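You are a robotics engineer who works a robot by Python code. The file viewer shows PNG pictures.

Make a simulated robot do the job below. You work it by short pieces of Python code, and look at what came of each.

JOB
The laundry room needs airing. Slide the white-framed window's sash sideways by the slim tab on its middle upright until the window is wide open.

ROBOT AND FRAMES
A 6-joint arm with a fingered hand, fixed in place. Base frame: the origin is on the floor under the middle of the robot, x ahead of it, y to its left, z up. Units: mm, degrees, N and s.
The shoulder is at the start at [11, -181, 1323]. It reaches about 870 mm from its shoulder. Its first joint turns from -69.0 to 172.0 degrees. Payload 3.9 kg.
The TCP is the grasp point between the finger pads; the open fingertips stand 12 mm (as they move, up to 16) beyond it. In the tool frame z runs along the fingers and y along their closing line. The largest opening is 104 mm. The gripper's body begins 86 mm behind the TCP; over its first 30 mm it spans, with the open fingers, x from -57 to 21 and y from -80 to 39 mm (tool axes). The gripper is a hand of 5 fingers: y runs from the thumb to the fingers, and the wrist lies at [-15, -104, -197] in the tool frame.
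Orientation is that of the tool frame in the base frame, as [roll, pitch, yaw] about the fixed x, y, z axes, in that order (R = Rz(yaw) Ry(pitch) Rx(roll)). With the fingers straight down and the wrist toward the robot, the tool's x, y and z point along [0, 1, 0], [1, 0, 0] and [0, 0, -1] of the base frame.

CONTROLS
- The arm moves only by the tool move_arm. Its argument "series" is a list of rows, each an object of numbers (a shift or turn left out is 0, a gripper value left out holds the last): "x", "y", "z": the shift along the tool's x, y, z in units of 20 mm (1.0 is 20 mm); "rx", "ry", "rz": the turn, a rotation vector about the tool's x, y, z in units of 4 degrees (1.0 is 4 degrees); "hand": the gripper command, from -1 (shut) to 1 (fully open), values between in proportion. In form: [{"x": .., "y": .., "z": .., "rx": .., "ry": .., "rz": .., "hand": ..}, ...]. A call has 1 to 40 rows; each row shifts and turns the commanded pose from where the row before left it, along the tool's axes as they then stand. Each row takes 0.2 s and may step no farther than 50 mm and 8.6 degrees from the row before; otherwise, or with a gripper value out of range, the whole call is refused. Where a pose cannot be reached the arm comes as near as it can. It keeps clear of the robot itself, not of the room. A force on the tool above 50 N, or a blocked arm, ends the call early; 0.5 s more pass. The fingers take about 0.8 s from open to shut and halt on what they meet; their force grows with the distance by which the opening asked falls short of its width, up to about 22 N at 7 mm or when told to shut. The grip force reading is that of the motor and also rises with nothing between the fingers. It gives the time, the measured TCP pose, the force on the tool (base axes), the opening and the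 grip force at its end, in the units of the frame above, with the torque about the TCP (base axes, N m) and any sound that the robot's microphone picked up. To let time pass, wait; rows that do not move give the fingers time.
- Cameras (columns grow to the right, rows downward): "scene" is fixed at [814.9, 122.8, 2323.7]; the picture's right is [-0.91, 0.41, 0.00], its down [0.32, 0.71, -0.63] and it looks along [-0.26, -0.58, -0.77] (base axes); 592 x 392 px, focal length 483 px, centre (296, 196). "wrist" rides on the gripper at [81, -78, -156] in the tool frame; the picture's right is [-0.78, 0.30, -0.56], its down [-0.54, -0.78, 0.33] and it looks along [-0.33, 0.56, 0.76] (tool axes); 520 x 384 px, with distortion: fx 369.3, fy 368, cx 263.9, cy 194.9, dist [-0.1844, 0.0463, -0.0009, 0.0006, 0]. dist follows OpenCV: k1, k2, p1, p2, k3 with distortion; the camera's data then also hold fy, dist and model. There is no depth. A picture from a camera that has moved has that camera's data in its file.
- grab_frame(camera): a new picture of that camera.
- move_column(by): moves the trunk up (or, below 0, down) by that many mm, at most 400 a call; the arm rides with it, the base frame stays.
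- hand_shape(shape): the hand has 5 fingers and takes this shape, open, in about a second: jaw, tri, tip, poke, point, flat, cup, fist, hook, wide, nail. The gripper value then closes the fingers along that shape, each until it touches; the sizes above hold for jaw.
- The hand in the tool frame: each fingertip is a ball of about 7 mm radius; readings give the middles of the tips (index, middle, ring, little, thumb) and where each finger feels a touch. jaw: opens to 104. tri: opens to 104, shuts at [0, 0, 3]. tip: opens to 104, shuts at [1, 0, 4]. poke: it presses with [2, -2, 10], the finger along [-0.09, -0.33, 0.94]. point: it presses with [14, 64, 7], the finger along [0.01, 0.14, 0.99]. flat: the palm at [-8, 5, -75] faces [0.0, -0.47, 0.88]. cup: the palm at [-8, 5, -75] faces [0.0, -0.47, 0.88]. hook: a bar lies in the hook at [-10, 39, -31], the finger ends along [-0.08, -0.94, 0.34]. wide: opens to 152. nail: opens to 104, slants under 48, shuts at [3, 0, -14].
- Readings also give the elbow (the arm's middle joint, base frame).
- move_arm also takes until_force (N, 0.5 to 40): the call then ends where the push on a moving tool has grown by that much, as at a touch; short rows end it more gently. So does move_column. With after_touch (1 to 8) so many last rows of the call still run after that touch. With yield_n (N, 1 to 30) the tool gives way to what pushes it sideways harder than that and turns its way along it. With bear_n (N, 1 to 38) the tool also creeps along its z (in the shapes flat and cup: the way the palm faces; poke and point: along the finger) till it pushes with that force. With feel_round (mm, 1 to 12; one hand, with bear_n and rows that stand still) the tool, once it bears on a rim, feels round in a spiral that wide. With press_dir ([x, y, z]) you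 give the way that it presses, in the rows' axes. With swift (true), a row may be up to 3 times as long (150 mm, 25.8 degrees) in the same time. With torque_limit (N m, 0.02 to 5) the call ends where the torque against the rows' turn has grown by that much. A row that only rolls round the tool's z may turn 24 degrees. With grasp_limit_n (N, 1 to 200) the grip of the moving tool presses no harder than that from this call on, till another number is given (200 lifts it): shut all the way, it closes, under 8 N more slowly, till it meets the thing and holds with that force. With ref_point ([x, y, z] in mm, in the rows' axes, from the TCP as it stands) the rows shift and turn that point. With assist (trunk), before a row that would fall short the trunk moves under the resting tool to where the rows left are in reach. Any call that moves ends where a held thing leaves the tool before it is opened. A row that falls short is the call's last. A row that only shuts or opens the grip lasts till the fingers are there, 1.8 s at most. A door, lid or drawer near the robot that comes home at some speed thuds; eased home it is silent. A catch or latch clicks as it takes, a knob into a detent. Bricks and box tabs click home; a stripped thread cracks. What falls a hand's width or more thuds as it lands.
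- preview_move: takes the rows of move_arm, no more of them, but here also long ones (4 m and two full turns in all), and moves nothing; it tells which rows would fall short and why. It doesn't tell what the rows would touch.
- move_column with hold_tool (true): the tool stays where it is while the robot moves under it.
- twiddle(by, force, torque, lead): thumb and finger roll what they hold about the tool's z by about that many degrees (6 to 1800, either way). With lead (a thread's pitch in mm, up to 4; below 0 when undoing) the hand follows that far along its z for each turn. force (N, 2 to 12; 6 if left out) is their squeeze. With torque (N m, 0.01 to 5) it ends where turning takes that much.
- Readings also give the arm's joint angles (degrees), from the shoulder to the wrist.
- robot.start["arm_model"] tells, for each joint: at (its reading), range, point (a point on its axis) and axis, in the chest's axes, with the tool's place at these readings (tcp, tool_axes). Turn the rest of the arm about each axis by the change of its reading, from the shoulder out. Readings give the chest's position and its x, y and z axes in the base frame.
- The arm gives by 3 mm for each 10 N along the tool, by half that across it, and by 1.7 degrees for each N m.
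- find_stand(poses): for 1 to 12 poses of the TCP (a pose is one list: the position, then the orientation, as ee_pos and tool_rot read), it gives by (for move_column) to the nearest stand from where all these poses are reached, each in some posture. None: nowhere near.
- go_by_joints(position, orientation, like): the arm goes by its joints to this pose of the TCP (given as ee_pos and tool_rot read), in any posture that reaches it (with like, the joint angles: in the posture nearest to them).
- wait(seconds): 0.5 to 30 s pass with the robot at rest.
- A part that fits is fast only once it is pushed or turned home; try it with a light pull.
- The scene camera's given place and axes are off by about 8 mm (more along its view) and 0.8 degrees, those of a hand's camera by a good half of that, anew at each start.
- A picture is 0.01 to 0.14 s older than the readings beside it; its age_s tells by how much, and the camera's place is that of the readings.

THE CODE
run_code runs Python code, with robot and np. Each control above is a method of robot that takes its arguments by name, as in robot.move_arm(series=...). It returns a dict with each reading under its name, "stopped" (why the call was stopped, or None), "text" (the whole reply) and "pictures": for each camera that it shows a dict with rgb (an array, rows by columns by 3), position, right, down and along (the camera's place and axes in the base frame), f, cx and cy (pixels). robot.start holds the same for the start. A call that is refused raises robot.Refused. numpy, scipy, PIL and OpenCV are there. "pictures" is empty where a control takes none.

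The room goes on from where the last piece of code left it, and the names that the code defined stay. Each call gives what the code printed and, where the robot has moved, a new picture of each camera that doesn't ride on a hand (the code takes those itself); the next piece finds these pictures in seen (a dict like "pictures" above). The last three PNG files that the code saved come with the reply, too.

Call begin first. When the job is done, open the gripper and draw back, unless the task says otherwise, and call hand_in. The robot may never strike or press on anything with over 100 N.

Request:
begin()

```text
The code runs in /workdir/runs/start0.
time_s: 0.0
ee_pos: [582.8, -185.2, 1562.8]
tool_rot: [-179.8, -0.1, 90.0]
force: [-0.2, -0.2, 0.2]
ft_torque: [0.0, 0.0, -0.03]
width: 103.8
grasp_force: 0.1
shape: jaw
fingertips: [[5.6, 57.6, 3.3], [-10.7, 58.9, 3.9], [-27.5, 58.8, -0.5], [-42.4, 57.3, -19.0], [0.6, -59.8, 2.7]]
joint angles: [125.7, -4.1, 0.0, 16.6, -0.2, -105.0, 4.1]
elbow: [265.1, -157.8, 1537.2]
trunk travel left (down, up): [-425.0, 33.0]
chest position: [-27.3, -2.4, 1321.8]
chest axes: [[1.0, -0.0004, -0.0051], [0.0004, 1.0, 0.0018], [0.0051, -0.0018, 1.0]]
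at 0 s; pictures: scene
```

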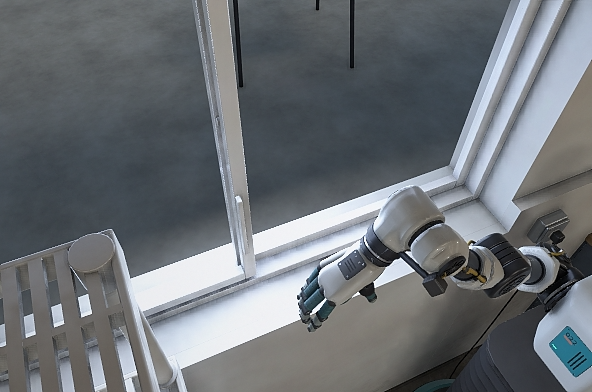

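```python
from PIL import Image
import cv2
print({k:v for k,v in robot.start.items() if k not in('pictures','text')})
def save(p,name,s=2,crop=None):
    im=Image.fromarray(np.asarray(p['rgb']).astype(np.uint8))
    if crop: im=im.crop(crop)
    im=im.resize((int(im.width*s),int(im.height*s)),Image.LANCZOS); im.save(name)
sc=robot.grab_frame(camera='scene'); wr=robot.grab_frame(camera='wrist')
print(sc['text']); print(wr['text'])
sp=sc['pictures']['scene']; wp=wr['pictures']['wrist']
print({k:v for k,v in sp.items() if k!='rgb'});print({k:v for k,v in wp.items() if k!='rgb'})
save(sp,'s.png',2.5); save(wp,'w.png',2); save(sp,'sc.png',6,(180,150,320,320))
```

```text
{'stopped': None, 'time_s': 0.0, 'ee_pos': [582.8, -185.2, 1562.8], 'tool_rot': [-179.8, -0.1, 90.0], 'force': [-0.2, -0.2, 0.2], 'ft_torque': [0.0, 0.0, -0.03], 'width': 103.8, 'grasp_force': 0.1, 'shape': 'jaw', 'fingertips': [[5.6, 57.6, 3.3], [-10.7, 58.9, 3.9], [-27.5, 58.8, -0.5], [-42.4, 57.3, -19.0], [0.6, -59.8, 2.7]], 'joint angles': [125.7, -4.1, 0.0, 16.6, -0.2, -105.0, 4.1], 'elbow': [265.1, -157.8, 1537.2], 'trunk travel left (down, up)': [-425.0, 33.0], 'chest position': [-27.3, -2.4, 1321.8], 'chest axes': [[1.0, -0.0004, -0.0051], [0.0004, 1.0, 0.0018], [0.0051, -0.0018, 1.0]], 'arm_model': {'at': [125.66, -4.12, 0.0, 16.61, -0.17, -105.04, 4.08], 'range': [[-66.0, 170.0], [-23.0, 147.0], [0.0, 0.0], [2.0, 144.0], [-164.0, 164.0], [-115.0, 115.0], [-172.0, 172.0]], 'point': [[38.0, -109.2, 1.3], [38.0, -178.9, 1.4], [118.3, -171.6, 59.2], [288.4, -154.7, 218.4], [371.1, -147.3, 276.8], [500.0, -194.4, 442.5], [533.3, -194.5, 398.7]], 'axis': [[0.0, -1.0, 0.0018], [0.5842, -0.0015, -0.8116], [0.0, 0.0, 0.0], [0.0584, -0.9973, 0.0438], [0.6088, 0.0704, 0.7902], [0.056, -0.9974, 0.0457], [0.6062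, -0.0024, -0.7953]], 'slides': [False, False, False, False, False, False, False], 'tcp': [605.5, -179.9, 245.8], 'tool_axes': [[0.0006, 1.0, -0.0026], [1.0, -0.0006, 0.0056], [0.0056, -0.0026, -1.0]]}}
taken
taken
{'position': array([ 814.9,  122.8, 2323.7]), 'right': array([-0.9126,  0.4088,  0.    ]), 'down': array([ 0.3162,  0.706 , -0.6337]), 'along': array([-0.259 , -0.5783, -0.7736]), 'f': 482.7, 'cx': 296.0, 'cy': 196.0, 'age_s': 0.115}
{'position': array([ 504.9, -104.6, 1718.5]), 'right': array([ 0.2949, -0.7768,  0.5564]), 'down': array([-0.7774, -0.5336, -0.333 ]), 'along': array([ 0.5555, -0.3343, -0.7613]), 'f': 369.3, 'cx': 263.9, 'cy': 194.9, 'fy': 368.0, 'dist': array([-0.1844,  0.0463, -0.0009,  0.0006,  0.    ]), 'model': 'radial', 'age_s': 0.036}
at 0 s; pictures: s.png, w.png, sc.png
```

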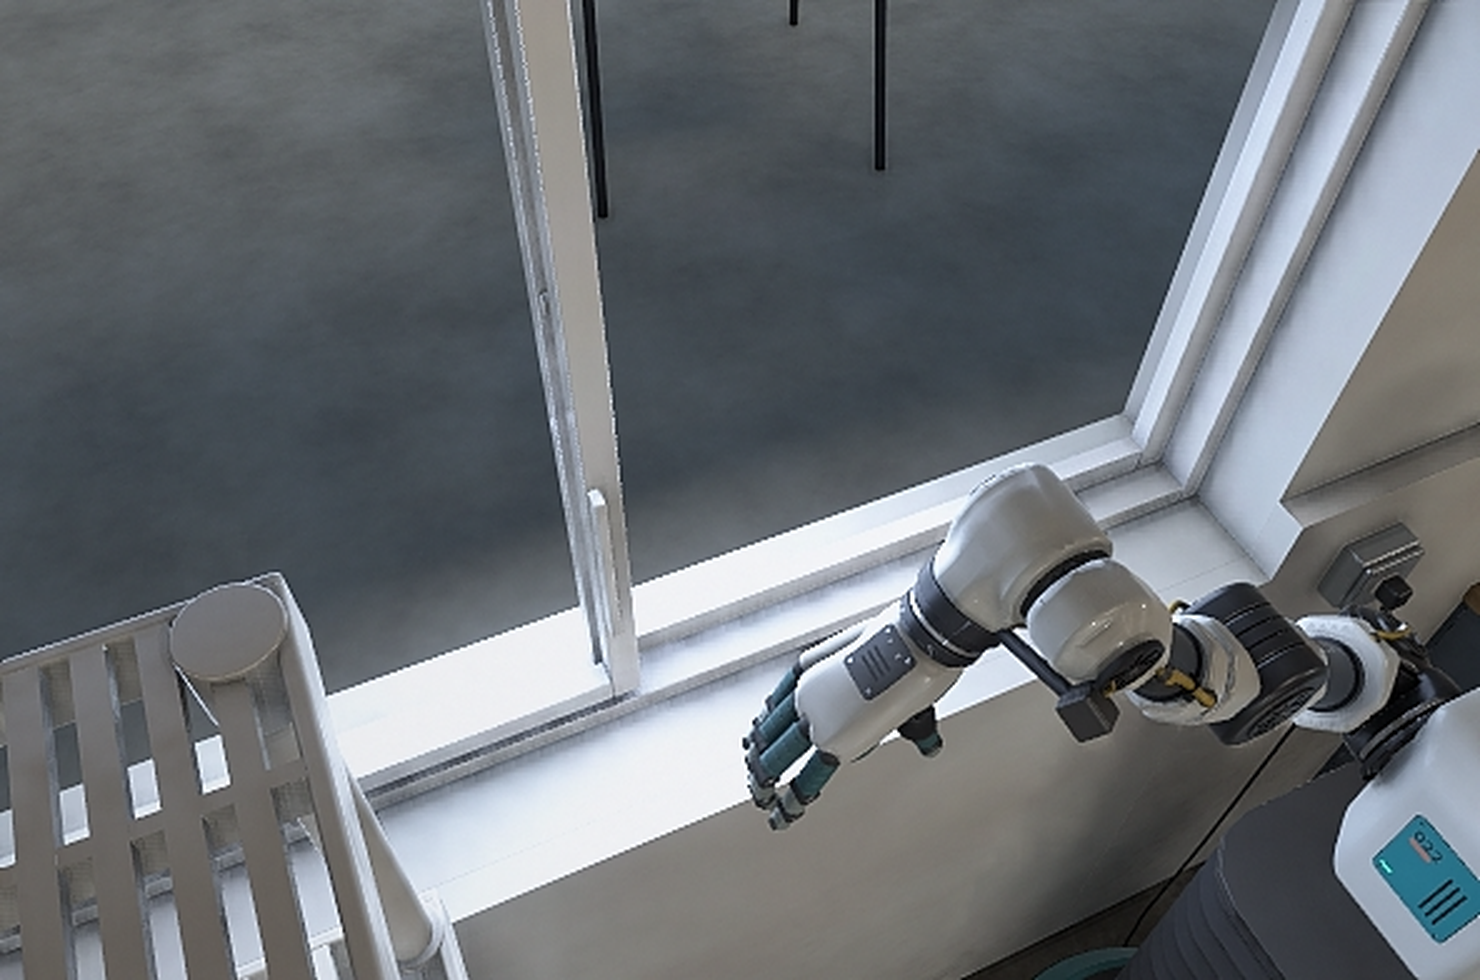

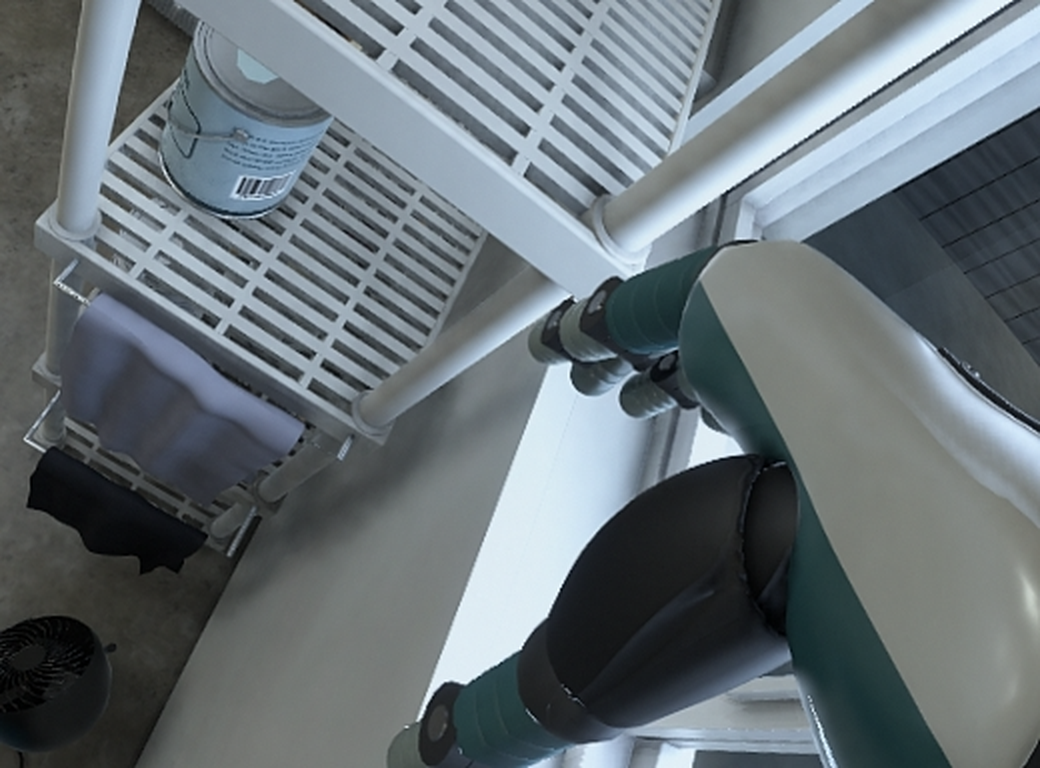

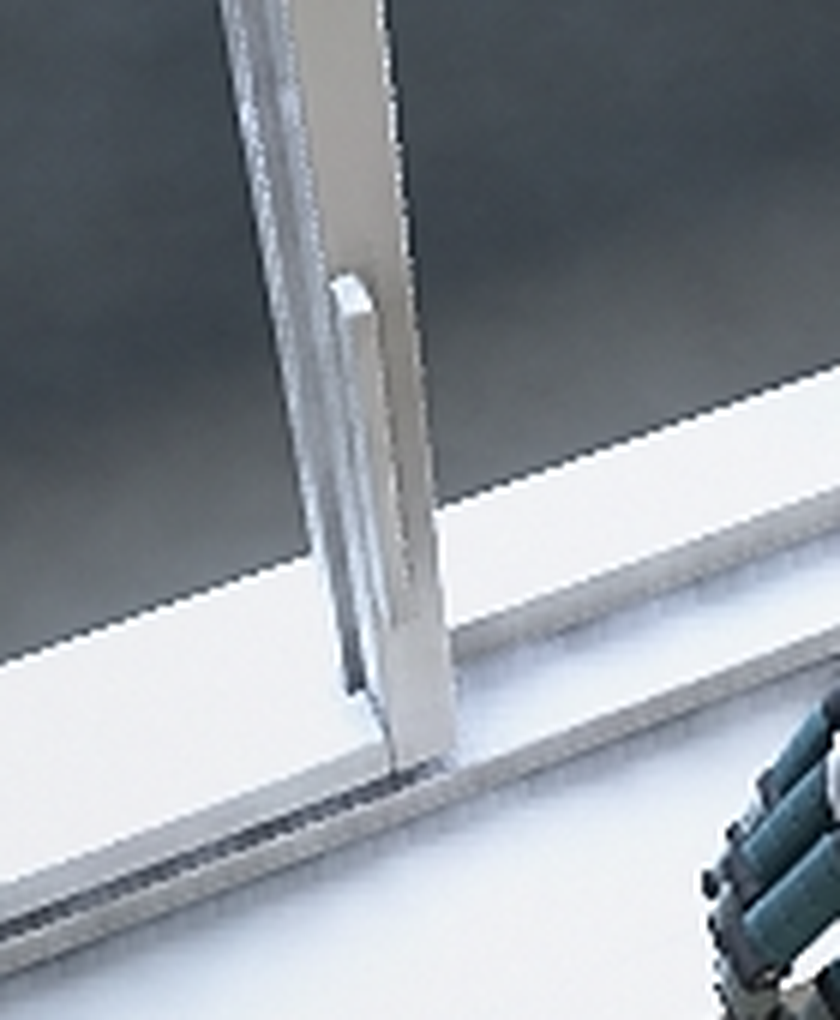

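```python
from scipy.spatial.transform import Rotation as Rot
np.set_printoptions(precision=3,suppress=True,linewidth=160)
def ray(p,u,v):
    if 'dist' in p and p['dist'] is not None:
        K=np.array([[p['f'],0,p['cx']],[0,p['fy'],p['cy']],[0,0,1.]])
        x,y=cv2.undistortPointsIter(np.array([[[u,v]]],float),K,np.array(p['dist'],float),None,None,(3,100,1e-9))[0,0]
    else: x,y=(u-p['cx'])/p['f'],(v-p['cy'])/p['f']
    d=np.array(p['along'])+x*np.array(p['right'])+y*np.array(p['down'])
    return np.array(p['position'],float),d/np.linalg.norm(d)
def hit(p,u,v,ax,val):
    o,d=ray(p,u,v); return o+d*(val-o[ax])/d[ax]
def proj(p,P):
    P=np.atleast_2d(P)-np.array(p['position'])
    c=np.stack([P@p['right'],P@p['down'],P@p['along']],1)
    x=c[:,0]/c[:,2];y=c[:,1]/c[:,2]
    if 'dist' in p:
        k1,k2,p1,p2,k3=p['dist'];r=x*x+y*y;g=1+k1*r+k2*r*r
        x,y=x*g+2*p1*x*y+p2*(r+2*x*x),y*g+p1*(r+2*y*y)+2*p2*x*y
    return np.stack([p['cx']+p['f']*x,p['cy']+p.get('fy',p['f'])*y],1)
def tri(rs):
    A=np.zeros((3,3));b=np.zeros(3)
    for o,d in rs:
        M=np.eye(3)-np.outer(d,d);A+=M;b+=M@o
    X=np.linalg.solve(A,b)
    return X,[round(float(np.linalg.norm(np.cross(X-o,d))),1) for o,d in rs]
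# sill front edge in both
for z in (1000,1100,1200,1300):
    print(z,[hit(sp,u/2.5,v/2.5,2,z) for u,v in[(455,920),(745,803),(1035,681),(1270,580)]],[hit(wp,u/2,v/2,2,z) for u,v in[(545,368),(425,700)]])
for y in (-400,-450,-500,-550,-600):
    print(y,[hit(sp,u,v,1,y) for u,v in[(238.5,197),(245,253),(256,277),(233,5),(474,199)]])
print(tri([ray(sp,425/2.5,935/2.5),ray(wp,615/2,228/2)]))
```

```text
1000 [array([ 906.556, -437.827, 1000.   ]), array([ 559.793, -432.508, 1000.   ]), array([ 160.478, -432.525, 1000.   ]), array([-211.065, -435.316, 1000.   ])] [array([1074.462, -432.08 , 1000.   ]), array([ 629.986, -436.051, 1000.   ])]
1100 [array([ 899.632, -395.474, 1100.   ]), array([ 579.065, -390.557, 1100.   ]), array([ 209.917, -390.572, 1100.   ]), array([-133.557, -393.153, 1100.   ])] [array([ 995.191, -386.502, 1100.   ]), array([ 612.577, -389.92 , 1100.   ])]
1200 [array([ 892.708, -353.121, 1200.   ]), array([ 598.338, -348.606, 1200.   ]), array([ 259.356, -348.62 , 1200.   ]), array([ -56.05, -350.99, 1200.  ])] [array([ 915.92 , -340.923, 1200.   ]), array([ 595.167, -343.789, 1200.   ])]
1300 [array([ 885.784, -310.768, 1300.   ]), array([ 617.61 , -306.655, 1300.   ]), array([ 308.795, -306.667, 1300.   ]), array([  21.457, -308.826, 1300.   ])] [array([ 836.649, -295.345, 1300.   ]), array([ 577.758, -297.658, 1300.   ])]
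-400 [array([ 689.841, -400.   , 1676.055]), array([ 693.226, -400.   , 1499.429]), array([ 676.905, -400.   , 1391.905]), array([ 662.82 , -400.   , 2023.653]), array([  81.577, -400.   , 1363.085])]
-450 [array([ 677.88 , -450.   , 1614.115]), array([ 681.59 , -450.   , 1420.596]), array([ 663.708, -450.   , 1302.789]), array([ 648.276, -450.   , 1994.957]), array([  11.443, -450.   , 1271.213])]
-500 [array([ 665.92 , -500.   , 1552.174]), array([ 669.953, -500.   , 1341.764]), array([ 650.51 , -500.   , 1213.673]), array([ 633.731, -500.   , 1966.261]), array([ -58.691, -500.   , 1179.341])]
-550 [array([ 653.959, -550.   , 1490.234]), array([ 658.316, -550.   , 1262.932]), array([ 637.312, -550.   , 1124.557]), array([ 619.186, -550.   , 1937.565]), array([-128.825, -550.   , 1087.469])]
-600 [array([ 641.998, -600.   , 1428.294]), array([ 646.68 , -600.   , 1184.099]), array([ 624.115, -600.   , 1035.441]), array([ 604.641, -600.   , 1908.869]), array([-198.959, -600.   ,  995.597])]
(array([ 903.28 , -267.024, 1395.027]), [1.6, 1.6])
at 0 s; pictures: none, as the robot has not moved
```

```python
from scipy.optimize import least_squares
am=robot.start['arm_model']
q0=np.array(am['at']);PT=np.array(am['point']);AX=np.array(am['axis']);RG=np.array(am['range'])
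T0=np.array(am['tcp']);R0=np.array(am['tool_axes']).T
IDX=[0,1,3,4,5,6]
def fk(q):
    R=np.eye(3);t=np.zeros(3);pts=[]
    for i in range(7):
        pts.append(R@PT[i]+t)
        if i==2: continue
        Ri=Rot.from_rotvec(AX[i]/np.linalg.norm(AX[i])*np.radians(q[i]-q0[i])).as_matrix()
        t=t+R@(PT[i]-Ri@PT[i]);R=R@Ri
    return R@T0+t,R@R0,np.array(pts)
def ik(P,R,cp,cR,qi):
    Pc=cR.T@(np.array(P)-cp);Rc=cR.T@R
    def f(x):
        q=np.zeros(7);q[IDX]=x;p,r,_=fk(q)
        return np.r_[p-Pc,Rot.from_matrix(r@Rc.T).as_rotvec()*300]
    s=least_squares(f,np.clip(np.array(qi)[IDX],RG[IDX,0]+.1,RG[IDX,1]-.1),bounds=(RG[IDX,0],RG[IDX,1]),max_nfev=60)
    q=np.zeros(7);q[IDX]=s.x
    return q,np.linalg.norm(s.fun),fk(q)[2]@cR.T+cp
last=robot.start
def RR(r): return Rot.from_euler('xyz',r,degrees=True).as_matrix()
def eul(R): return Rot.from_matrix(R).as_euler('xyz',degrees=True)
def pose(): return np.array(last['ee_pos']),RR(last['tool_rot'])
def rows_to(P,R,frm=None,step=30,ang=6,hand=None):
    p0,r0=frm if frm is not None else pose()
    P=np.array(P,float);rv=Rot.from_matrix(r0.T@R).as_rotvec()
    n=int(max(1,np.ceil(np.linalg.norm(P-p0)/step),np.ceil(np.degrees(np.linalg.norm(rv))/ang)))
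    rows=[];r=r0
    for i in range(n):
        d=r.T@(P-p0)/n/20;w=np.degrees(rv)/n/4
        row=dict(x=d[0],y=d[1],z=d[2],rx=w[0],ry=w[1],rz=w[2])
        if hand is not None: row['hand']=hand
        rows.append({k:float(v) for k,v in row.items()});r=r@Rot.from_rotvec(rv/n).as_matrix()
    return rows
def mv(rows,**k):
    global last
    last=robot.move_arm(series=rows,**k);print(last['text']);return last
def Rw(pitch=0,yaw=0):
    # fingers to -y, tool y to +x; pitch>0: fingers tilt up; yaw>0: fingers turn toward +x
    B=np.array([[0,0,-1],[1,0,0],[0,-1,0.]]).T
    return Rot.from_euler('z',yaw,degrees=True).as_matrix()@Rot.from_euler('x',-pitch,degrees=True).as_matrix()@B
cp=np.array(last['chest position']);cR=np.array(last['chest axes']).T
rng=np.random.default_rng(0)
def allik(P,R,cp,cR=np.eye(3),n=14):
    out=[]
    for i in range(n):
        q,e,pts=ik(P,R,cp,cR,rng.uniform(RG[:,0],RG[:,1]))
        if e<2 and not any(np.abs(q-o[0]).max()<3 for o in out): out.append((q,pts))
    return out
import time;t=time.time()
for dz in (0,-200,-400):
  for pit in (0,35):
    print('dz',dz,'pitch',pit)
    for x in (660,300,-50):
        for q,pts in allik([x,-520,1430],Rw(pit),cp+[0,0,dz],n=8): print('  ',x,q.round(0),'elb',pts[3].round(0),'wr',pts[5].round(0))
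print(time.time()-t)
print(robot.preview_move(series=rows_to([580,-330,1450],Rw(0)))['text'])
```

```text
dz 0 pitch 0
   660 [ 71.  22.   0.  71. 144.  63. 117.] elb [ 309. -308. 1251.] wr [ 556. -323. 1445.]
   660 [ 72.  12.   0.  52. -55. -54. -45.] elb [ 328. -252. 1254.] wr [ 556. -323. 1445.]
dz 0 pitch 35
   660 [ 56.  25.   0.  77. 123.  36. 119.] elb [ 278. -319. 1182.] wr [ 556. -350. 1329.]
   660 [ 59.  21.   0.  52. -95. -31. -21.] elb [ 291. -298. 1188.] wr [ 556. -350. 1329.]
dz -200 pitch 0
   660 [116.  16.   0.  19. 128.  52. 119.] elb [ 284. -273. 1288.] wr [ 554. -323. 1444.]
   300 [ 31. 132.   0. 124.  52. -78.  -6.] elb [ -78. -427. 1328.] wr [ 196. -323. 1445.]
   300 [  91.   24.    0.  108.  -31. -107. -100.] elb [ 313. -314. 1161.] wr [ 196. -323. 1445.]
   -50 [ 91. 137.   0. 128.  86. -94. -52.] elb [-233. -406. 1150.] wr [-154. -323. 1445.]
   -50 [ 88. 141.   0. 104. -92.  89. 106.] elb [-247. -387. 1162.] wr [-154. -323. 1445.]
dz -200 pitch 35
   660 [ 85.  22.   0.  59. 135.  34.  96.] elb [ 318. -307. 1127.] wr [ 556. -350. 1329.]
   660 [ 87.  17.   0.  35. -86. -27. -42.] elb [ 328. -278. 1139.] wr [ 556. -350. 1329.]
   300 [ 48.  68.   0. 130.  -6. -81. -72.] elb [ 122. -489. 1064.] wr [ 197. -348. 1331.]
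dz -400 pitch 0
   300 [128.  23.   0.  72. 146.  97.  69.] elb [ 233. -311. 1133.] wr [ 196. -323. 1445.]
   -50 [ 165.   13.    0.   57.  -52. -108. -130.] elb [  65. -253. 1243.] wr [-154. -323. 1445.]
dz -400 pitch 35
   300 [ 25. 141.   0. 101.  31. -52. -22.] elb [ -70. -391. 1168.] wr [ 196. -350. 1329.]
   300 [ 107.   20.    0.   90.  -23.  -75. -126.] elb [ 299. -295. 1044.] wr [ 196. -350. 1329.]
   -50 [ 74. 145.   0. 109.  76. -55. -75.] elb [-243. -370. 1026.] wr [-154. -350. 1329.]
14.790969133377075
every row is in reach
fingertips at the last pose, as now bent (base frame): [[635.0, -332.0, 1445.0], [636.0, -333.0, 1462.0], [636.0, -329.0, 1479.0], [634.0, -310.0, 1494.0], [518.0, -331.0, 1451.0]]
at 0 s; pictures: scene
```

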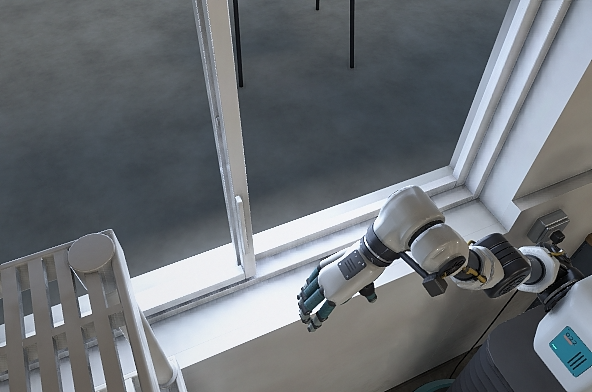

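```python
mv(rows_to([570,-320,1460],Rw(0),step=20,ang=4))
def snap(c='wrist'): return robot.grab_frame(camera=c)['pictures'][c]
w1=snap();save(w1,'w.png',2.5)
```

```text
time_s: 5.8
ee_pos: [568.8, -318.7, 1460.8]
tool_rot: [128.2, 89.9, 37.9]
force: [-0.8, 0.4, -0.1]
ft_torque: [-0.02, 0.03, 0.01]
width: 104.0
grasp_force: 0.0
shape: jaw
fingertips: [[5.6, 57.6, 3.3], [-10.7, 58.9, 3.9], [-27.5, 58.8, -0.5], [-42.4, 57.3, -19.0], [0.6, -59.8, 2.7]]
joint angles: [64.7, -13.5, 0.0, 81.8, -71.9, -72.2, -60.8]
elbow: [316.4, -102.2, 1209.3]
joints allow a turn about the tool's z of: [140.0, -100.0]
trunk travel left (down, up): [-425.0, 33.0]
chest position: [-27.1, -1.9, 1321.8]
chest axes: [[1.0, 0.0, -0.0053], [0.0, 1.0, 0.0015], [0.0053, -0.0015, 1.0]]
at 6 s; pictures: scene, w.png
```

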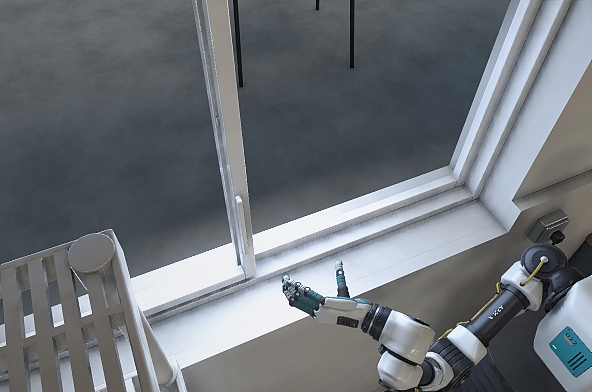

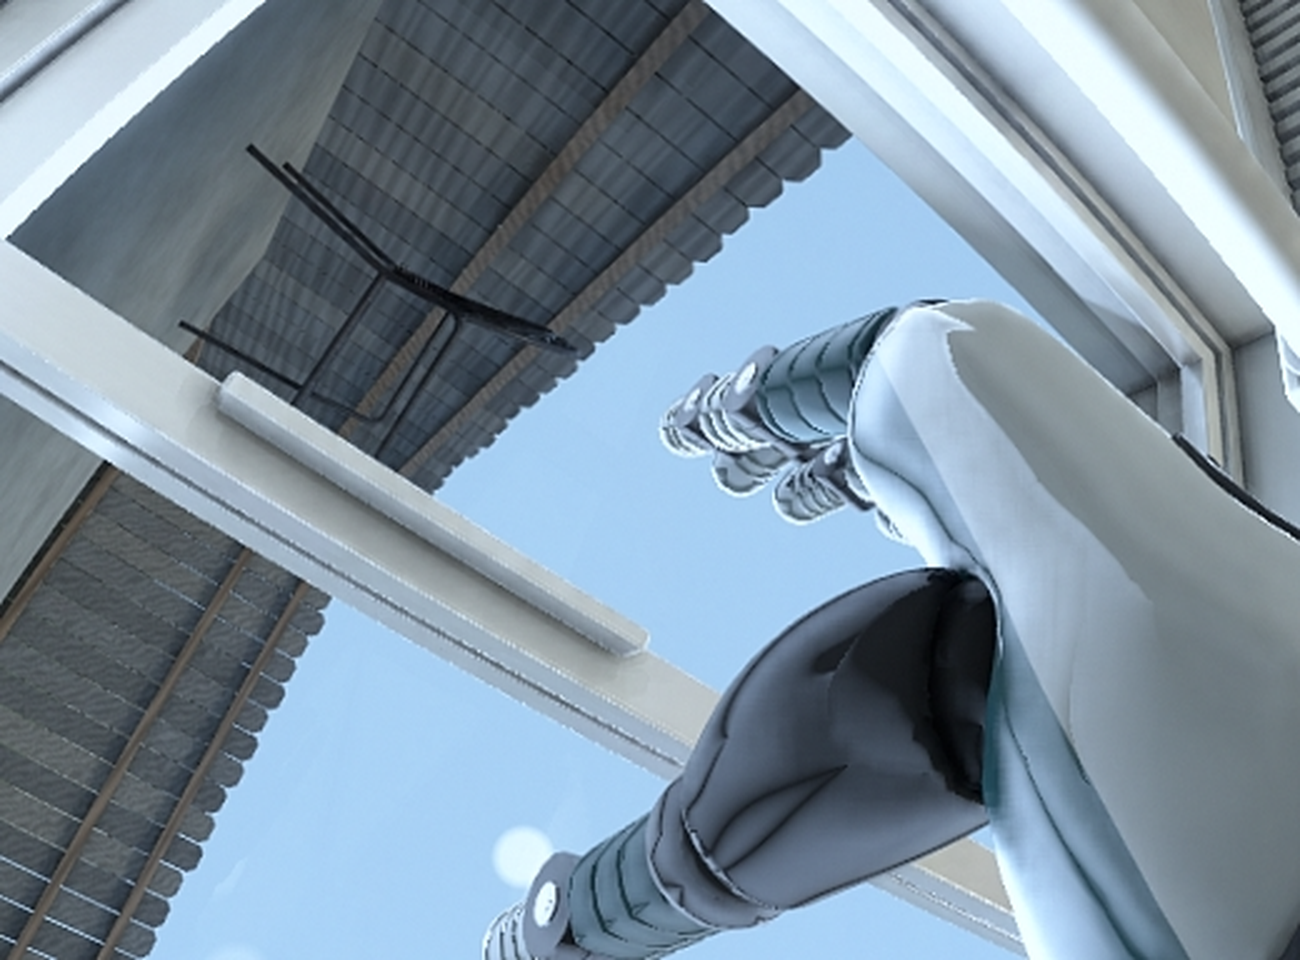

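```python
s1=seen['scene']
print('top',tri([ray(w1,645/2.5,640/2.5),ray(s1,239.3,200.5)]))
print('bot',tri([ray(w1,232/2.5,380/2.5),ray(s1,246.5,252.5)]))
mv(rows_to([700,-320,1430],Rw(0,-15),step=20,ang=4))
w2=snap();save(w2,'w2.png',2.5)
save(w1,'w1c.png',6,(70,130,280,290))
```

```text
top (array([ 663.691, -497.434, 1545.473]), [2.7, 2.7])
bot (array([ 664.929, -500.596, 1342.322]), [1.6, 1.6])
time_s: 8.1
ee_pos: [689.0, -320.0, 1433.6]
tool_rot: [125.3, 89.9, 22.0]
force: [0.4, 0.4, -0.5]
ft_torque: [0.0, -0.01, -0.01]
width: 104.0
grasp_force: 0.0
shape: jaw
fingertips: [[5.6, 57.6, 3.3], [-10.7, 58.9, 3.9], [-27.5, 58.8, -0.5], [-42.4, 57.3, -19.0], [0.6, -59.8, 2.7]]
joint angles: [94.9, -7.5, 0.0, 2.8, -87.5, -74.0, -7.5]
elbow: [335.0, -137.6, 1377.2]
out of reach, approached as far as the arm can: row 7 (row 7: joint 3 at its end (1 is at the shoulder); short by 12.0 mm and 1.0 degrees)
joints allow a turn about the tool's z of: [30.0, 0.0]
trunk travel left (down, up): [-425.0, 33.0]
chest position: [-25.1, -2.3, 1320.5]
chest axes: [[1.0, 0.0, -0.0059], [0.0, 1.0, 0.0017], [0.0059, -0.0017, 1.0]]
at 8 s; pictures: scene, w2.png, w1c.png
```

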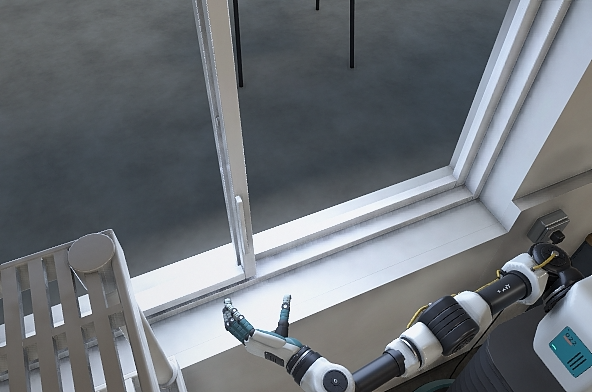

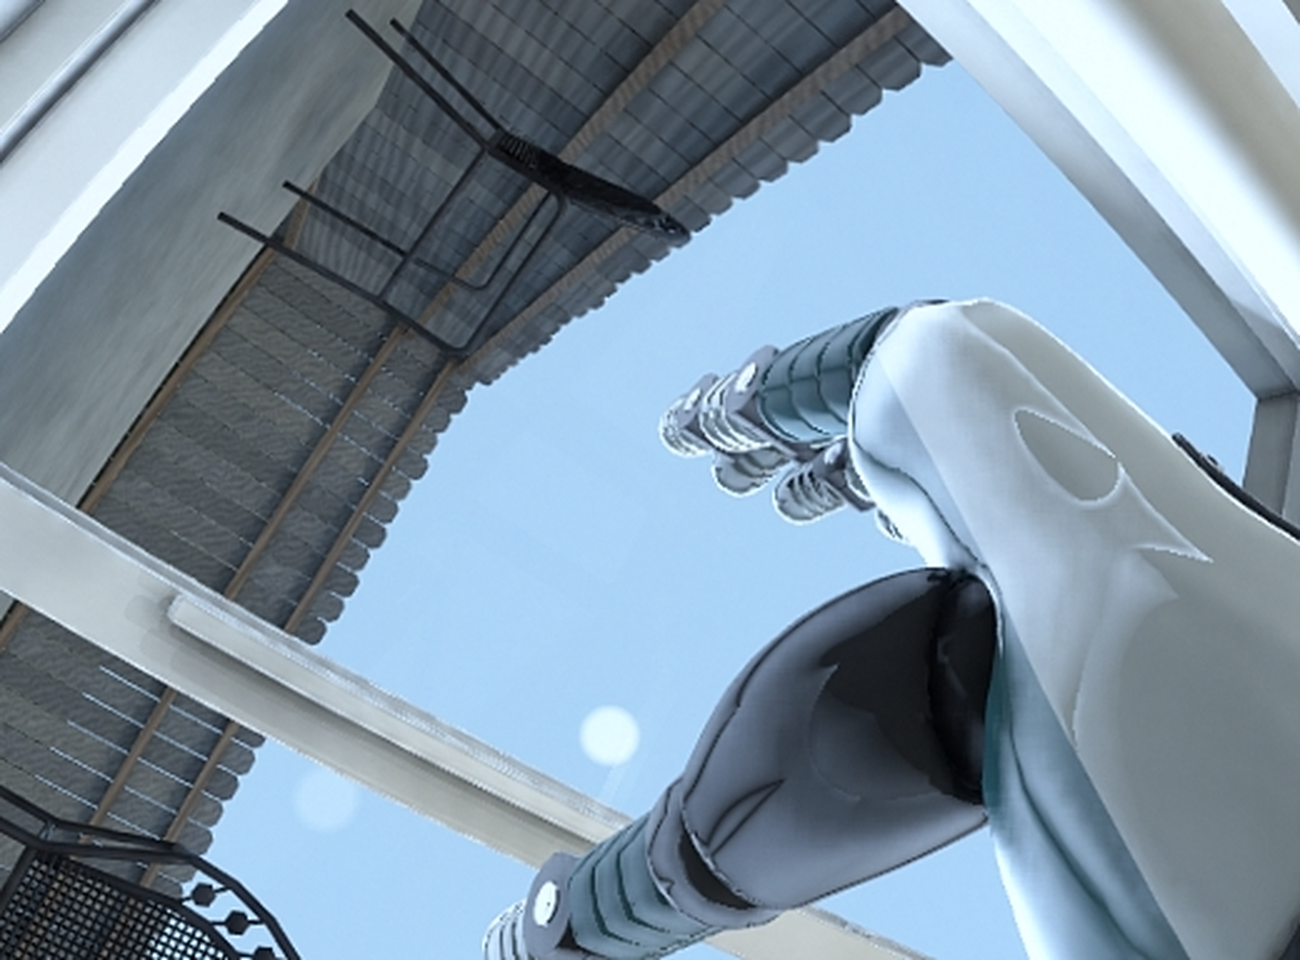

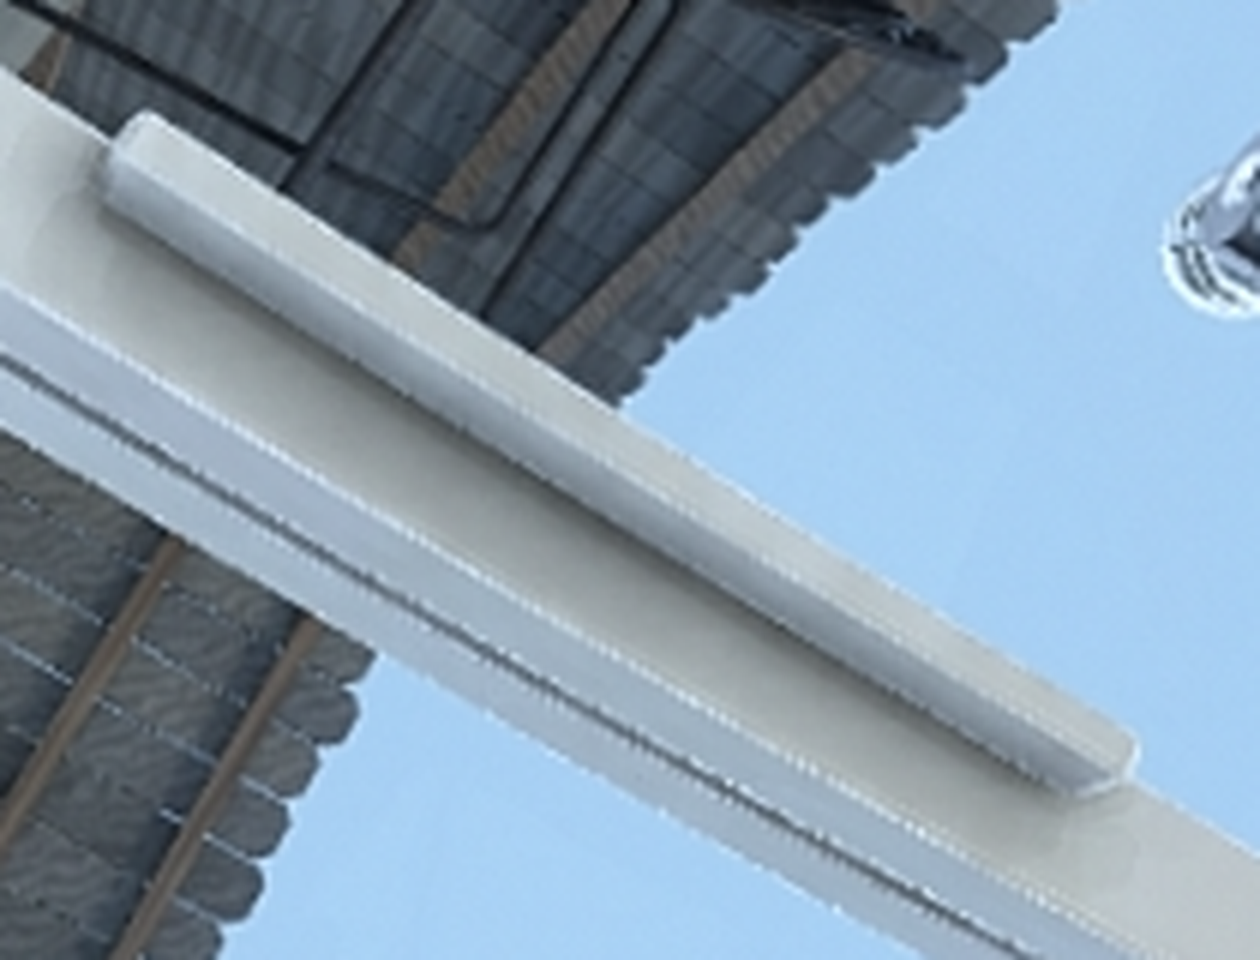

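```python
save(w2,'w2c.png',8,(30,200,170,320))
mv(rows_to([600,-340,1380],Rw(0,0),step=20,ang=4))
w3=snap();save(w3,'w3.png',2.5)
mv(rows_to([520,-380,1440],Rw(0,10),step=20,ang=4))
w4=snap();save(w4,'w4.png',2.5)
```

```text
time_s: 10.0
ee_pos: [598.9, -340.9, 1379.2]
tool_rot: [30.6, 89.8, -59.4]
force: [-0.2, 0.0, 0.0]
ft_torque: [0.01, 0.02, 0.01]
width: 104.0
grasp_force: 0.1
shape: jaw
fingertips: [[5.6, 57.6, 3.3], [-10.7, 58.9, 3.9], [-27.5, 58.8, -0.5], [-42.4, 57.3, -19.0], [0.6, -59.8, 2.7]]
joint angles: [55.4, -9.7, 0.0, 80.0, -72.0, -66.1, -50.8]
elbow: [296.8, -124.1, 1160.5]
joints allow a turn about the tool's z of: [120.0, -90.0]
trunk travel left (down, up): [-425.0, 33.0]
chest position: [-27.5, -2.8, 1321.1]
chest axes: [[1.0, 0.0, -0.005], [0.0, 1.0, 0.0018], [0.005, -0.0018, 1.0]]
time_s: 11.7
ee_pos: [520.7, -379.4, 1438.5]
tool_rot: [-91.5, 89.8, -171.5]
force: [-0.3, -0.4, -0.6]
ft_torque: [-0.04, -0.02, -0.02]
width: 104.0
grasp_force: 0.0
shape: jaw
fingertips: [[5.6, 57.6, 3.3], [-10.7, 58.9, 3.9], [-27.5, 58.8, -0.5], [-42.4, 57.3, -19.0], [0.6, -59.8, 2.7]]
joint angles: [56.5, -5.3, 0.0, 106.0, -49.2, -76.1, -79.0]
elbow: [304.0, -149.2, 1166.6]
joints allow a turn about the tool's z of: [180.0, -90.0]
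trunk travel left (down, up): [-425.0, 33.0]
chest position: [-27.6, -3.2, 1321.1]
chest axes: [[1.0, 0.0, -0.005], [0.0, 1.0, 0.002], [0.005, -0.002, 1.0]]
at 12 s; pictures: scene, w2c.png, w3.png, w4.png
```

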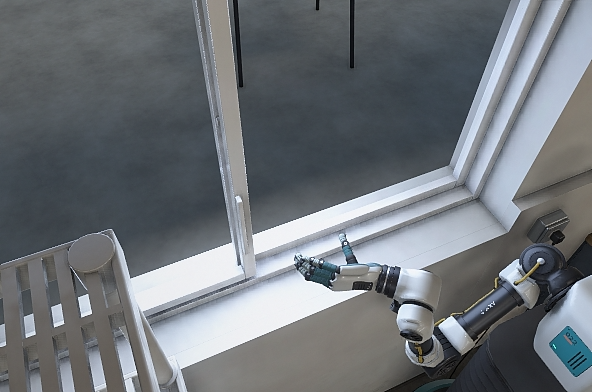

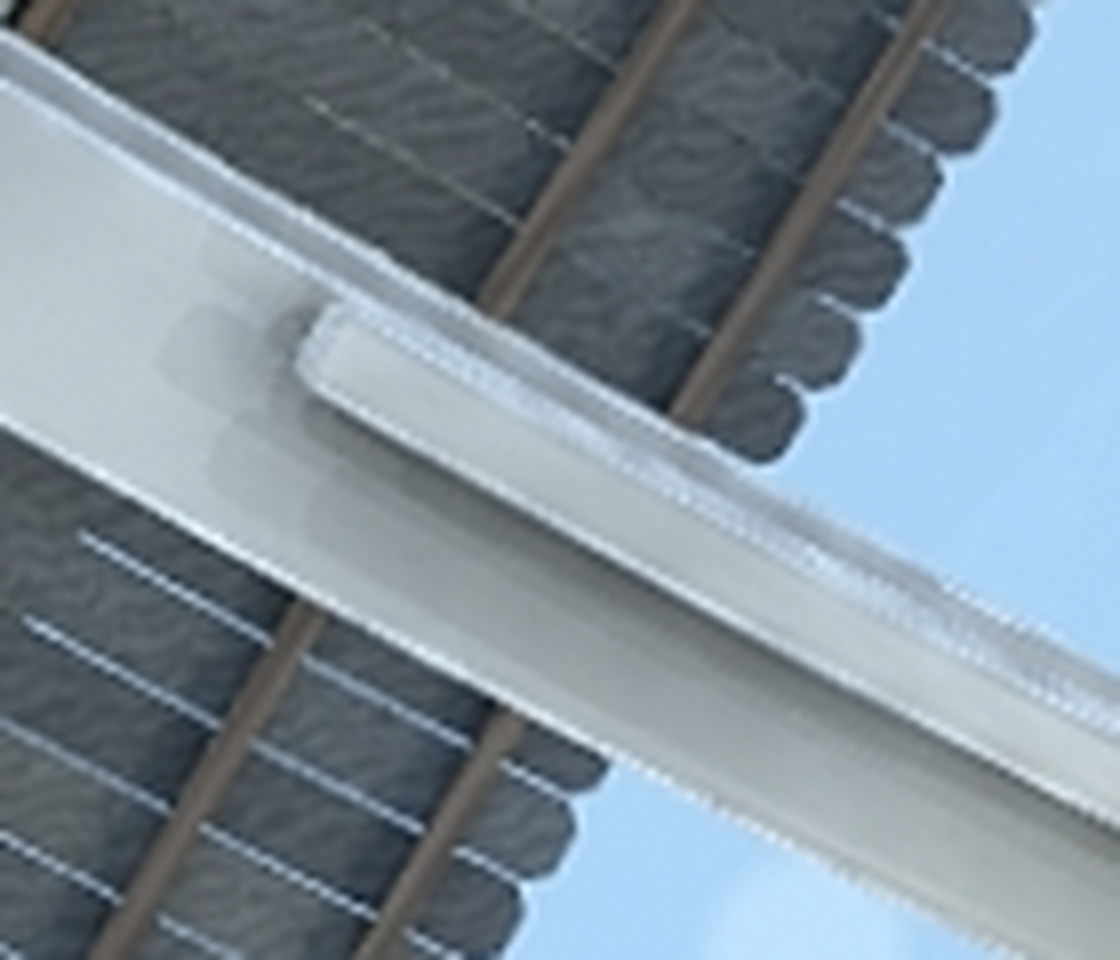

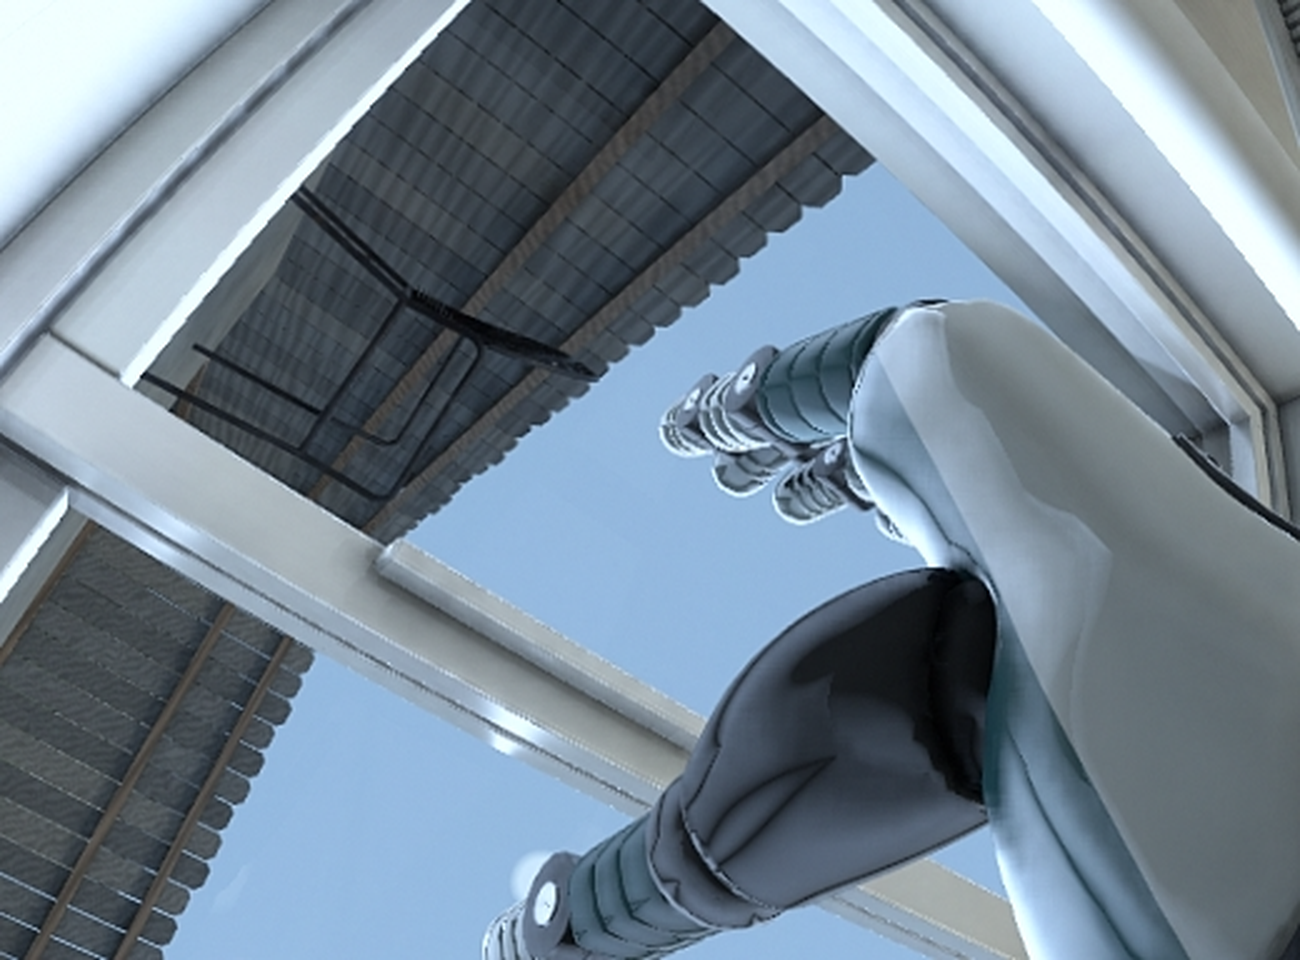

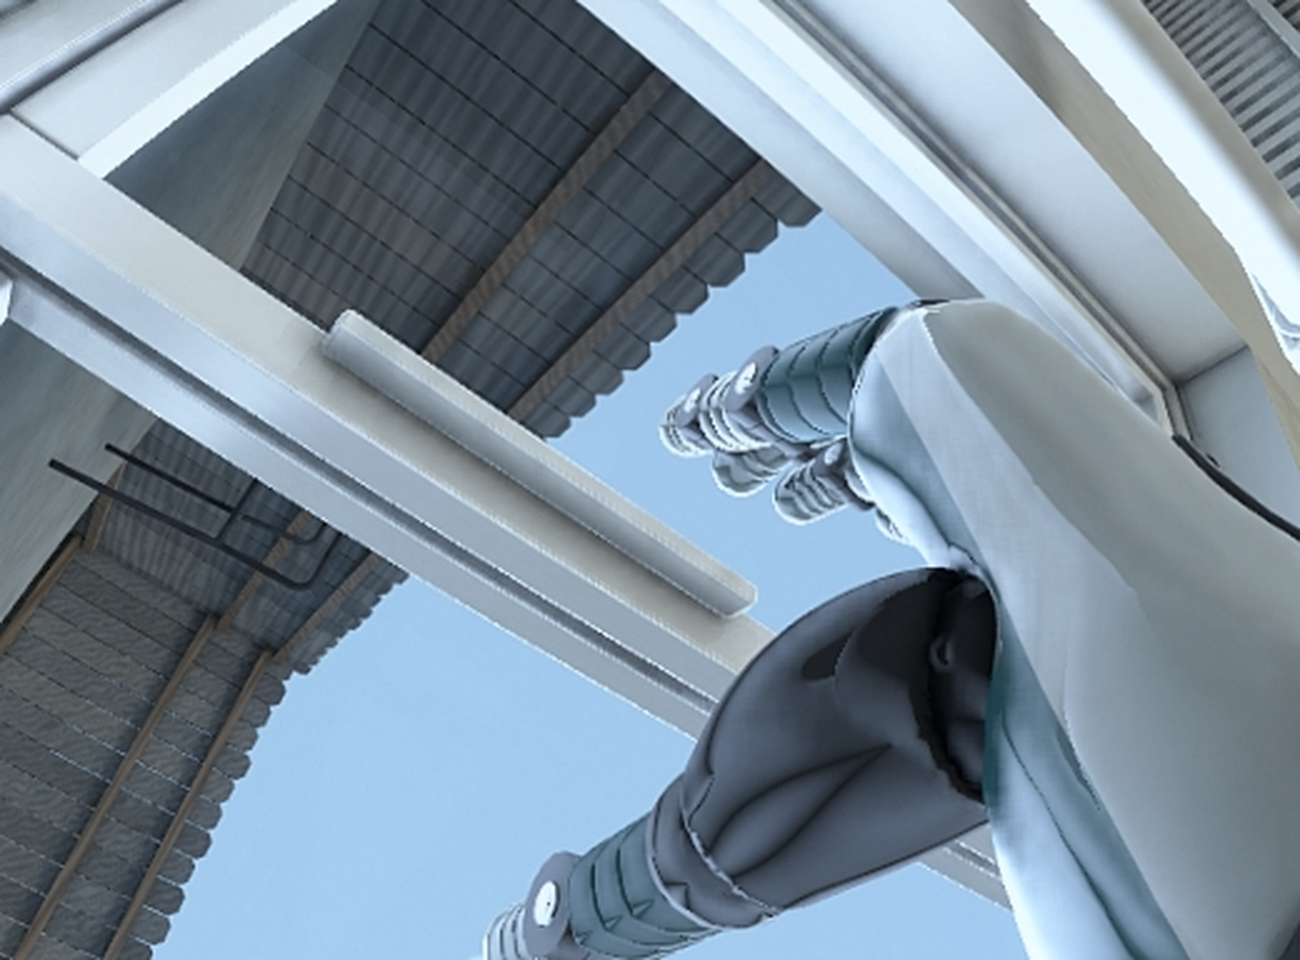

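```python
def c1(u,v): return ray(w1,70+u/6-.5,130+v/6-.5)
def c2(u,v): return ray(w2,30+u/8-.5,200+v/8-.5)
def f(p,u,v): return ray(p,u/2.5-.5,v/2.5-.5)
def tri2(rs):
    rr=[(np.r_[o[:2],0],np.r_[d[:2],0]/np.linalg.norm(d[:2])) for o,d in rs]
    return tri(rr)
print('A',tri2([c1(160,113),c1(1135,738),f(w4,355,311),f(w4,755,588),c2(400,345),c2(1120,738),f(w3,405,541)]))
print('B',tri2([c1(120,155),c1(1110,775),c2(320,392),c2(1120,825),f(w4,338,328),f(w4,745,603)]))
print('C',tri2([c1(105,198),c1(1075,795),f(w4,325,353),f(w4,730,617),f(w3,378,573)]))
print('D',tri2([c1(0,283),c1(1160,958),c2(0,415),c2(1020,958),f(w4,715,693)]))
print('E',tri2([c1(0,70),c1(1260,850),c2(0,80),c2(340,285),f(w4,105,180),f(w4,775,630),f(w3,135,390)]))
print('bot',tri([c1(130,135),c2(328,355),f(w3,392,548),f(w4,342,318)]))
print('top',tri([c1(1130,765),f(w4,755,597)]))
for u,v in [(256,277),(474,199),(466,185),(456,186),(506,233),(513,201),(522,211)]:
    print((u,v),[hit(sp,u,v,1,y) for y in (-520,-500,-420)])
save(s1,'sc.png',6,(400,100,592,280))
```

```text
A (array([ 659.079, -486.703,    0.   ]), [2.1, 0.4, 0.3, 1.6, 0.6, 0.2, 0.5])
B (array([ 650.775, -489.24 ,    0.   ]), [1.8, 1.0, 0.7, 0.5, 0.4, 1.4])
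C (array([ 651.692, -505.175,    0.   ]), [1.0, 0.7, 0.5, 0.2, 1.4])
D (array([ 632.197, -519.773,    0.   ]), [4.1, 5.9, 2.1, 1.8, 6.7])
E (array([ 661.716, -506.163,    0.   ]), [0.5, 1.0, 0.1, 0.3, 0.1, 0.6, 0.5])
bot (array([ 654.095, -486.98 , 1343.672]), [1.3, 0.8, 0.4, 0.8])
top (array([ 656.545, -490.944, 1543.021]), [0.1, 0.1])
(256, 277) [array([ 645.231, -520.   , 1178.027]), array([ 650.51 , -500.   , 1213.673]), array([ 671.626, -420.   , 1356.258])]
(474, 199) [array([ -86.745, -520.   , 1142.592]), array([ -58.691, -500.   , 1179.341]), array([  53.524, -420.   , 1326.336])]
(466, 185) [array([ -23.695, -520.   , 1240.283]), array([   2.397, -500.   , 1273.993]), array([ 106.765, -420.   , 1408.83 ])]
(456, 186) [array([  16.639, -520.   , 1255.033]), array([  41.476, -500.   , 1288.284]), array([ 140.824, -420.   , 1421.285])]
(506, 233) [array([-357.713, -520.   ,  797.734]), array([-321.229, -500.   ,  845.213]), array([-175.29 , -420.   , 1035.128])]
(513, 201) [array([-290.697, -520.   , 1028.561]), array([-256.298, -500.   , 1068.858]), array([-118.7  , -420.   , 1230.045])]
(522, 211) [array([-376.526, -520.   ,  926.486]), array([-339.457, -500.   ,  969.959]), array([-191.177, -420.   , 1143.85 ])]
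at 12 s; pictures: sc.png
```

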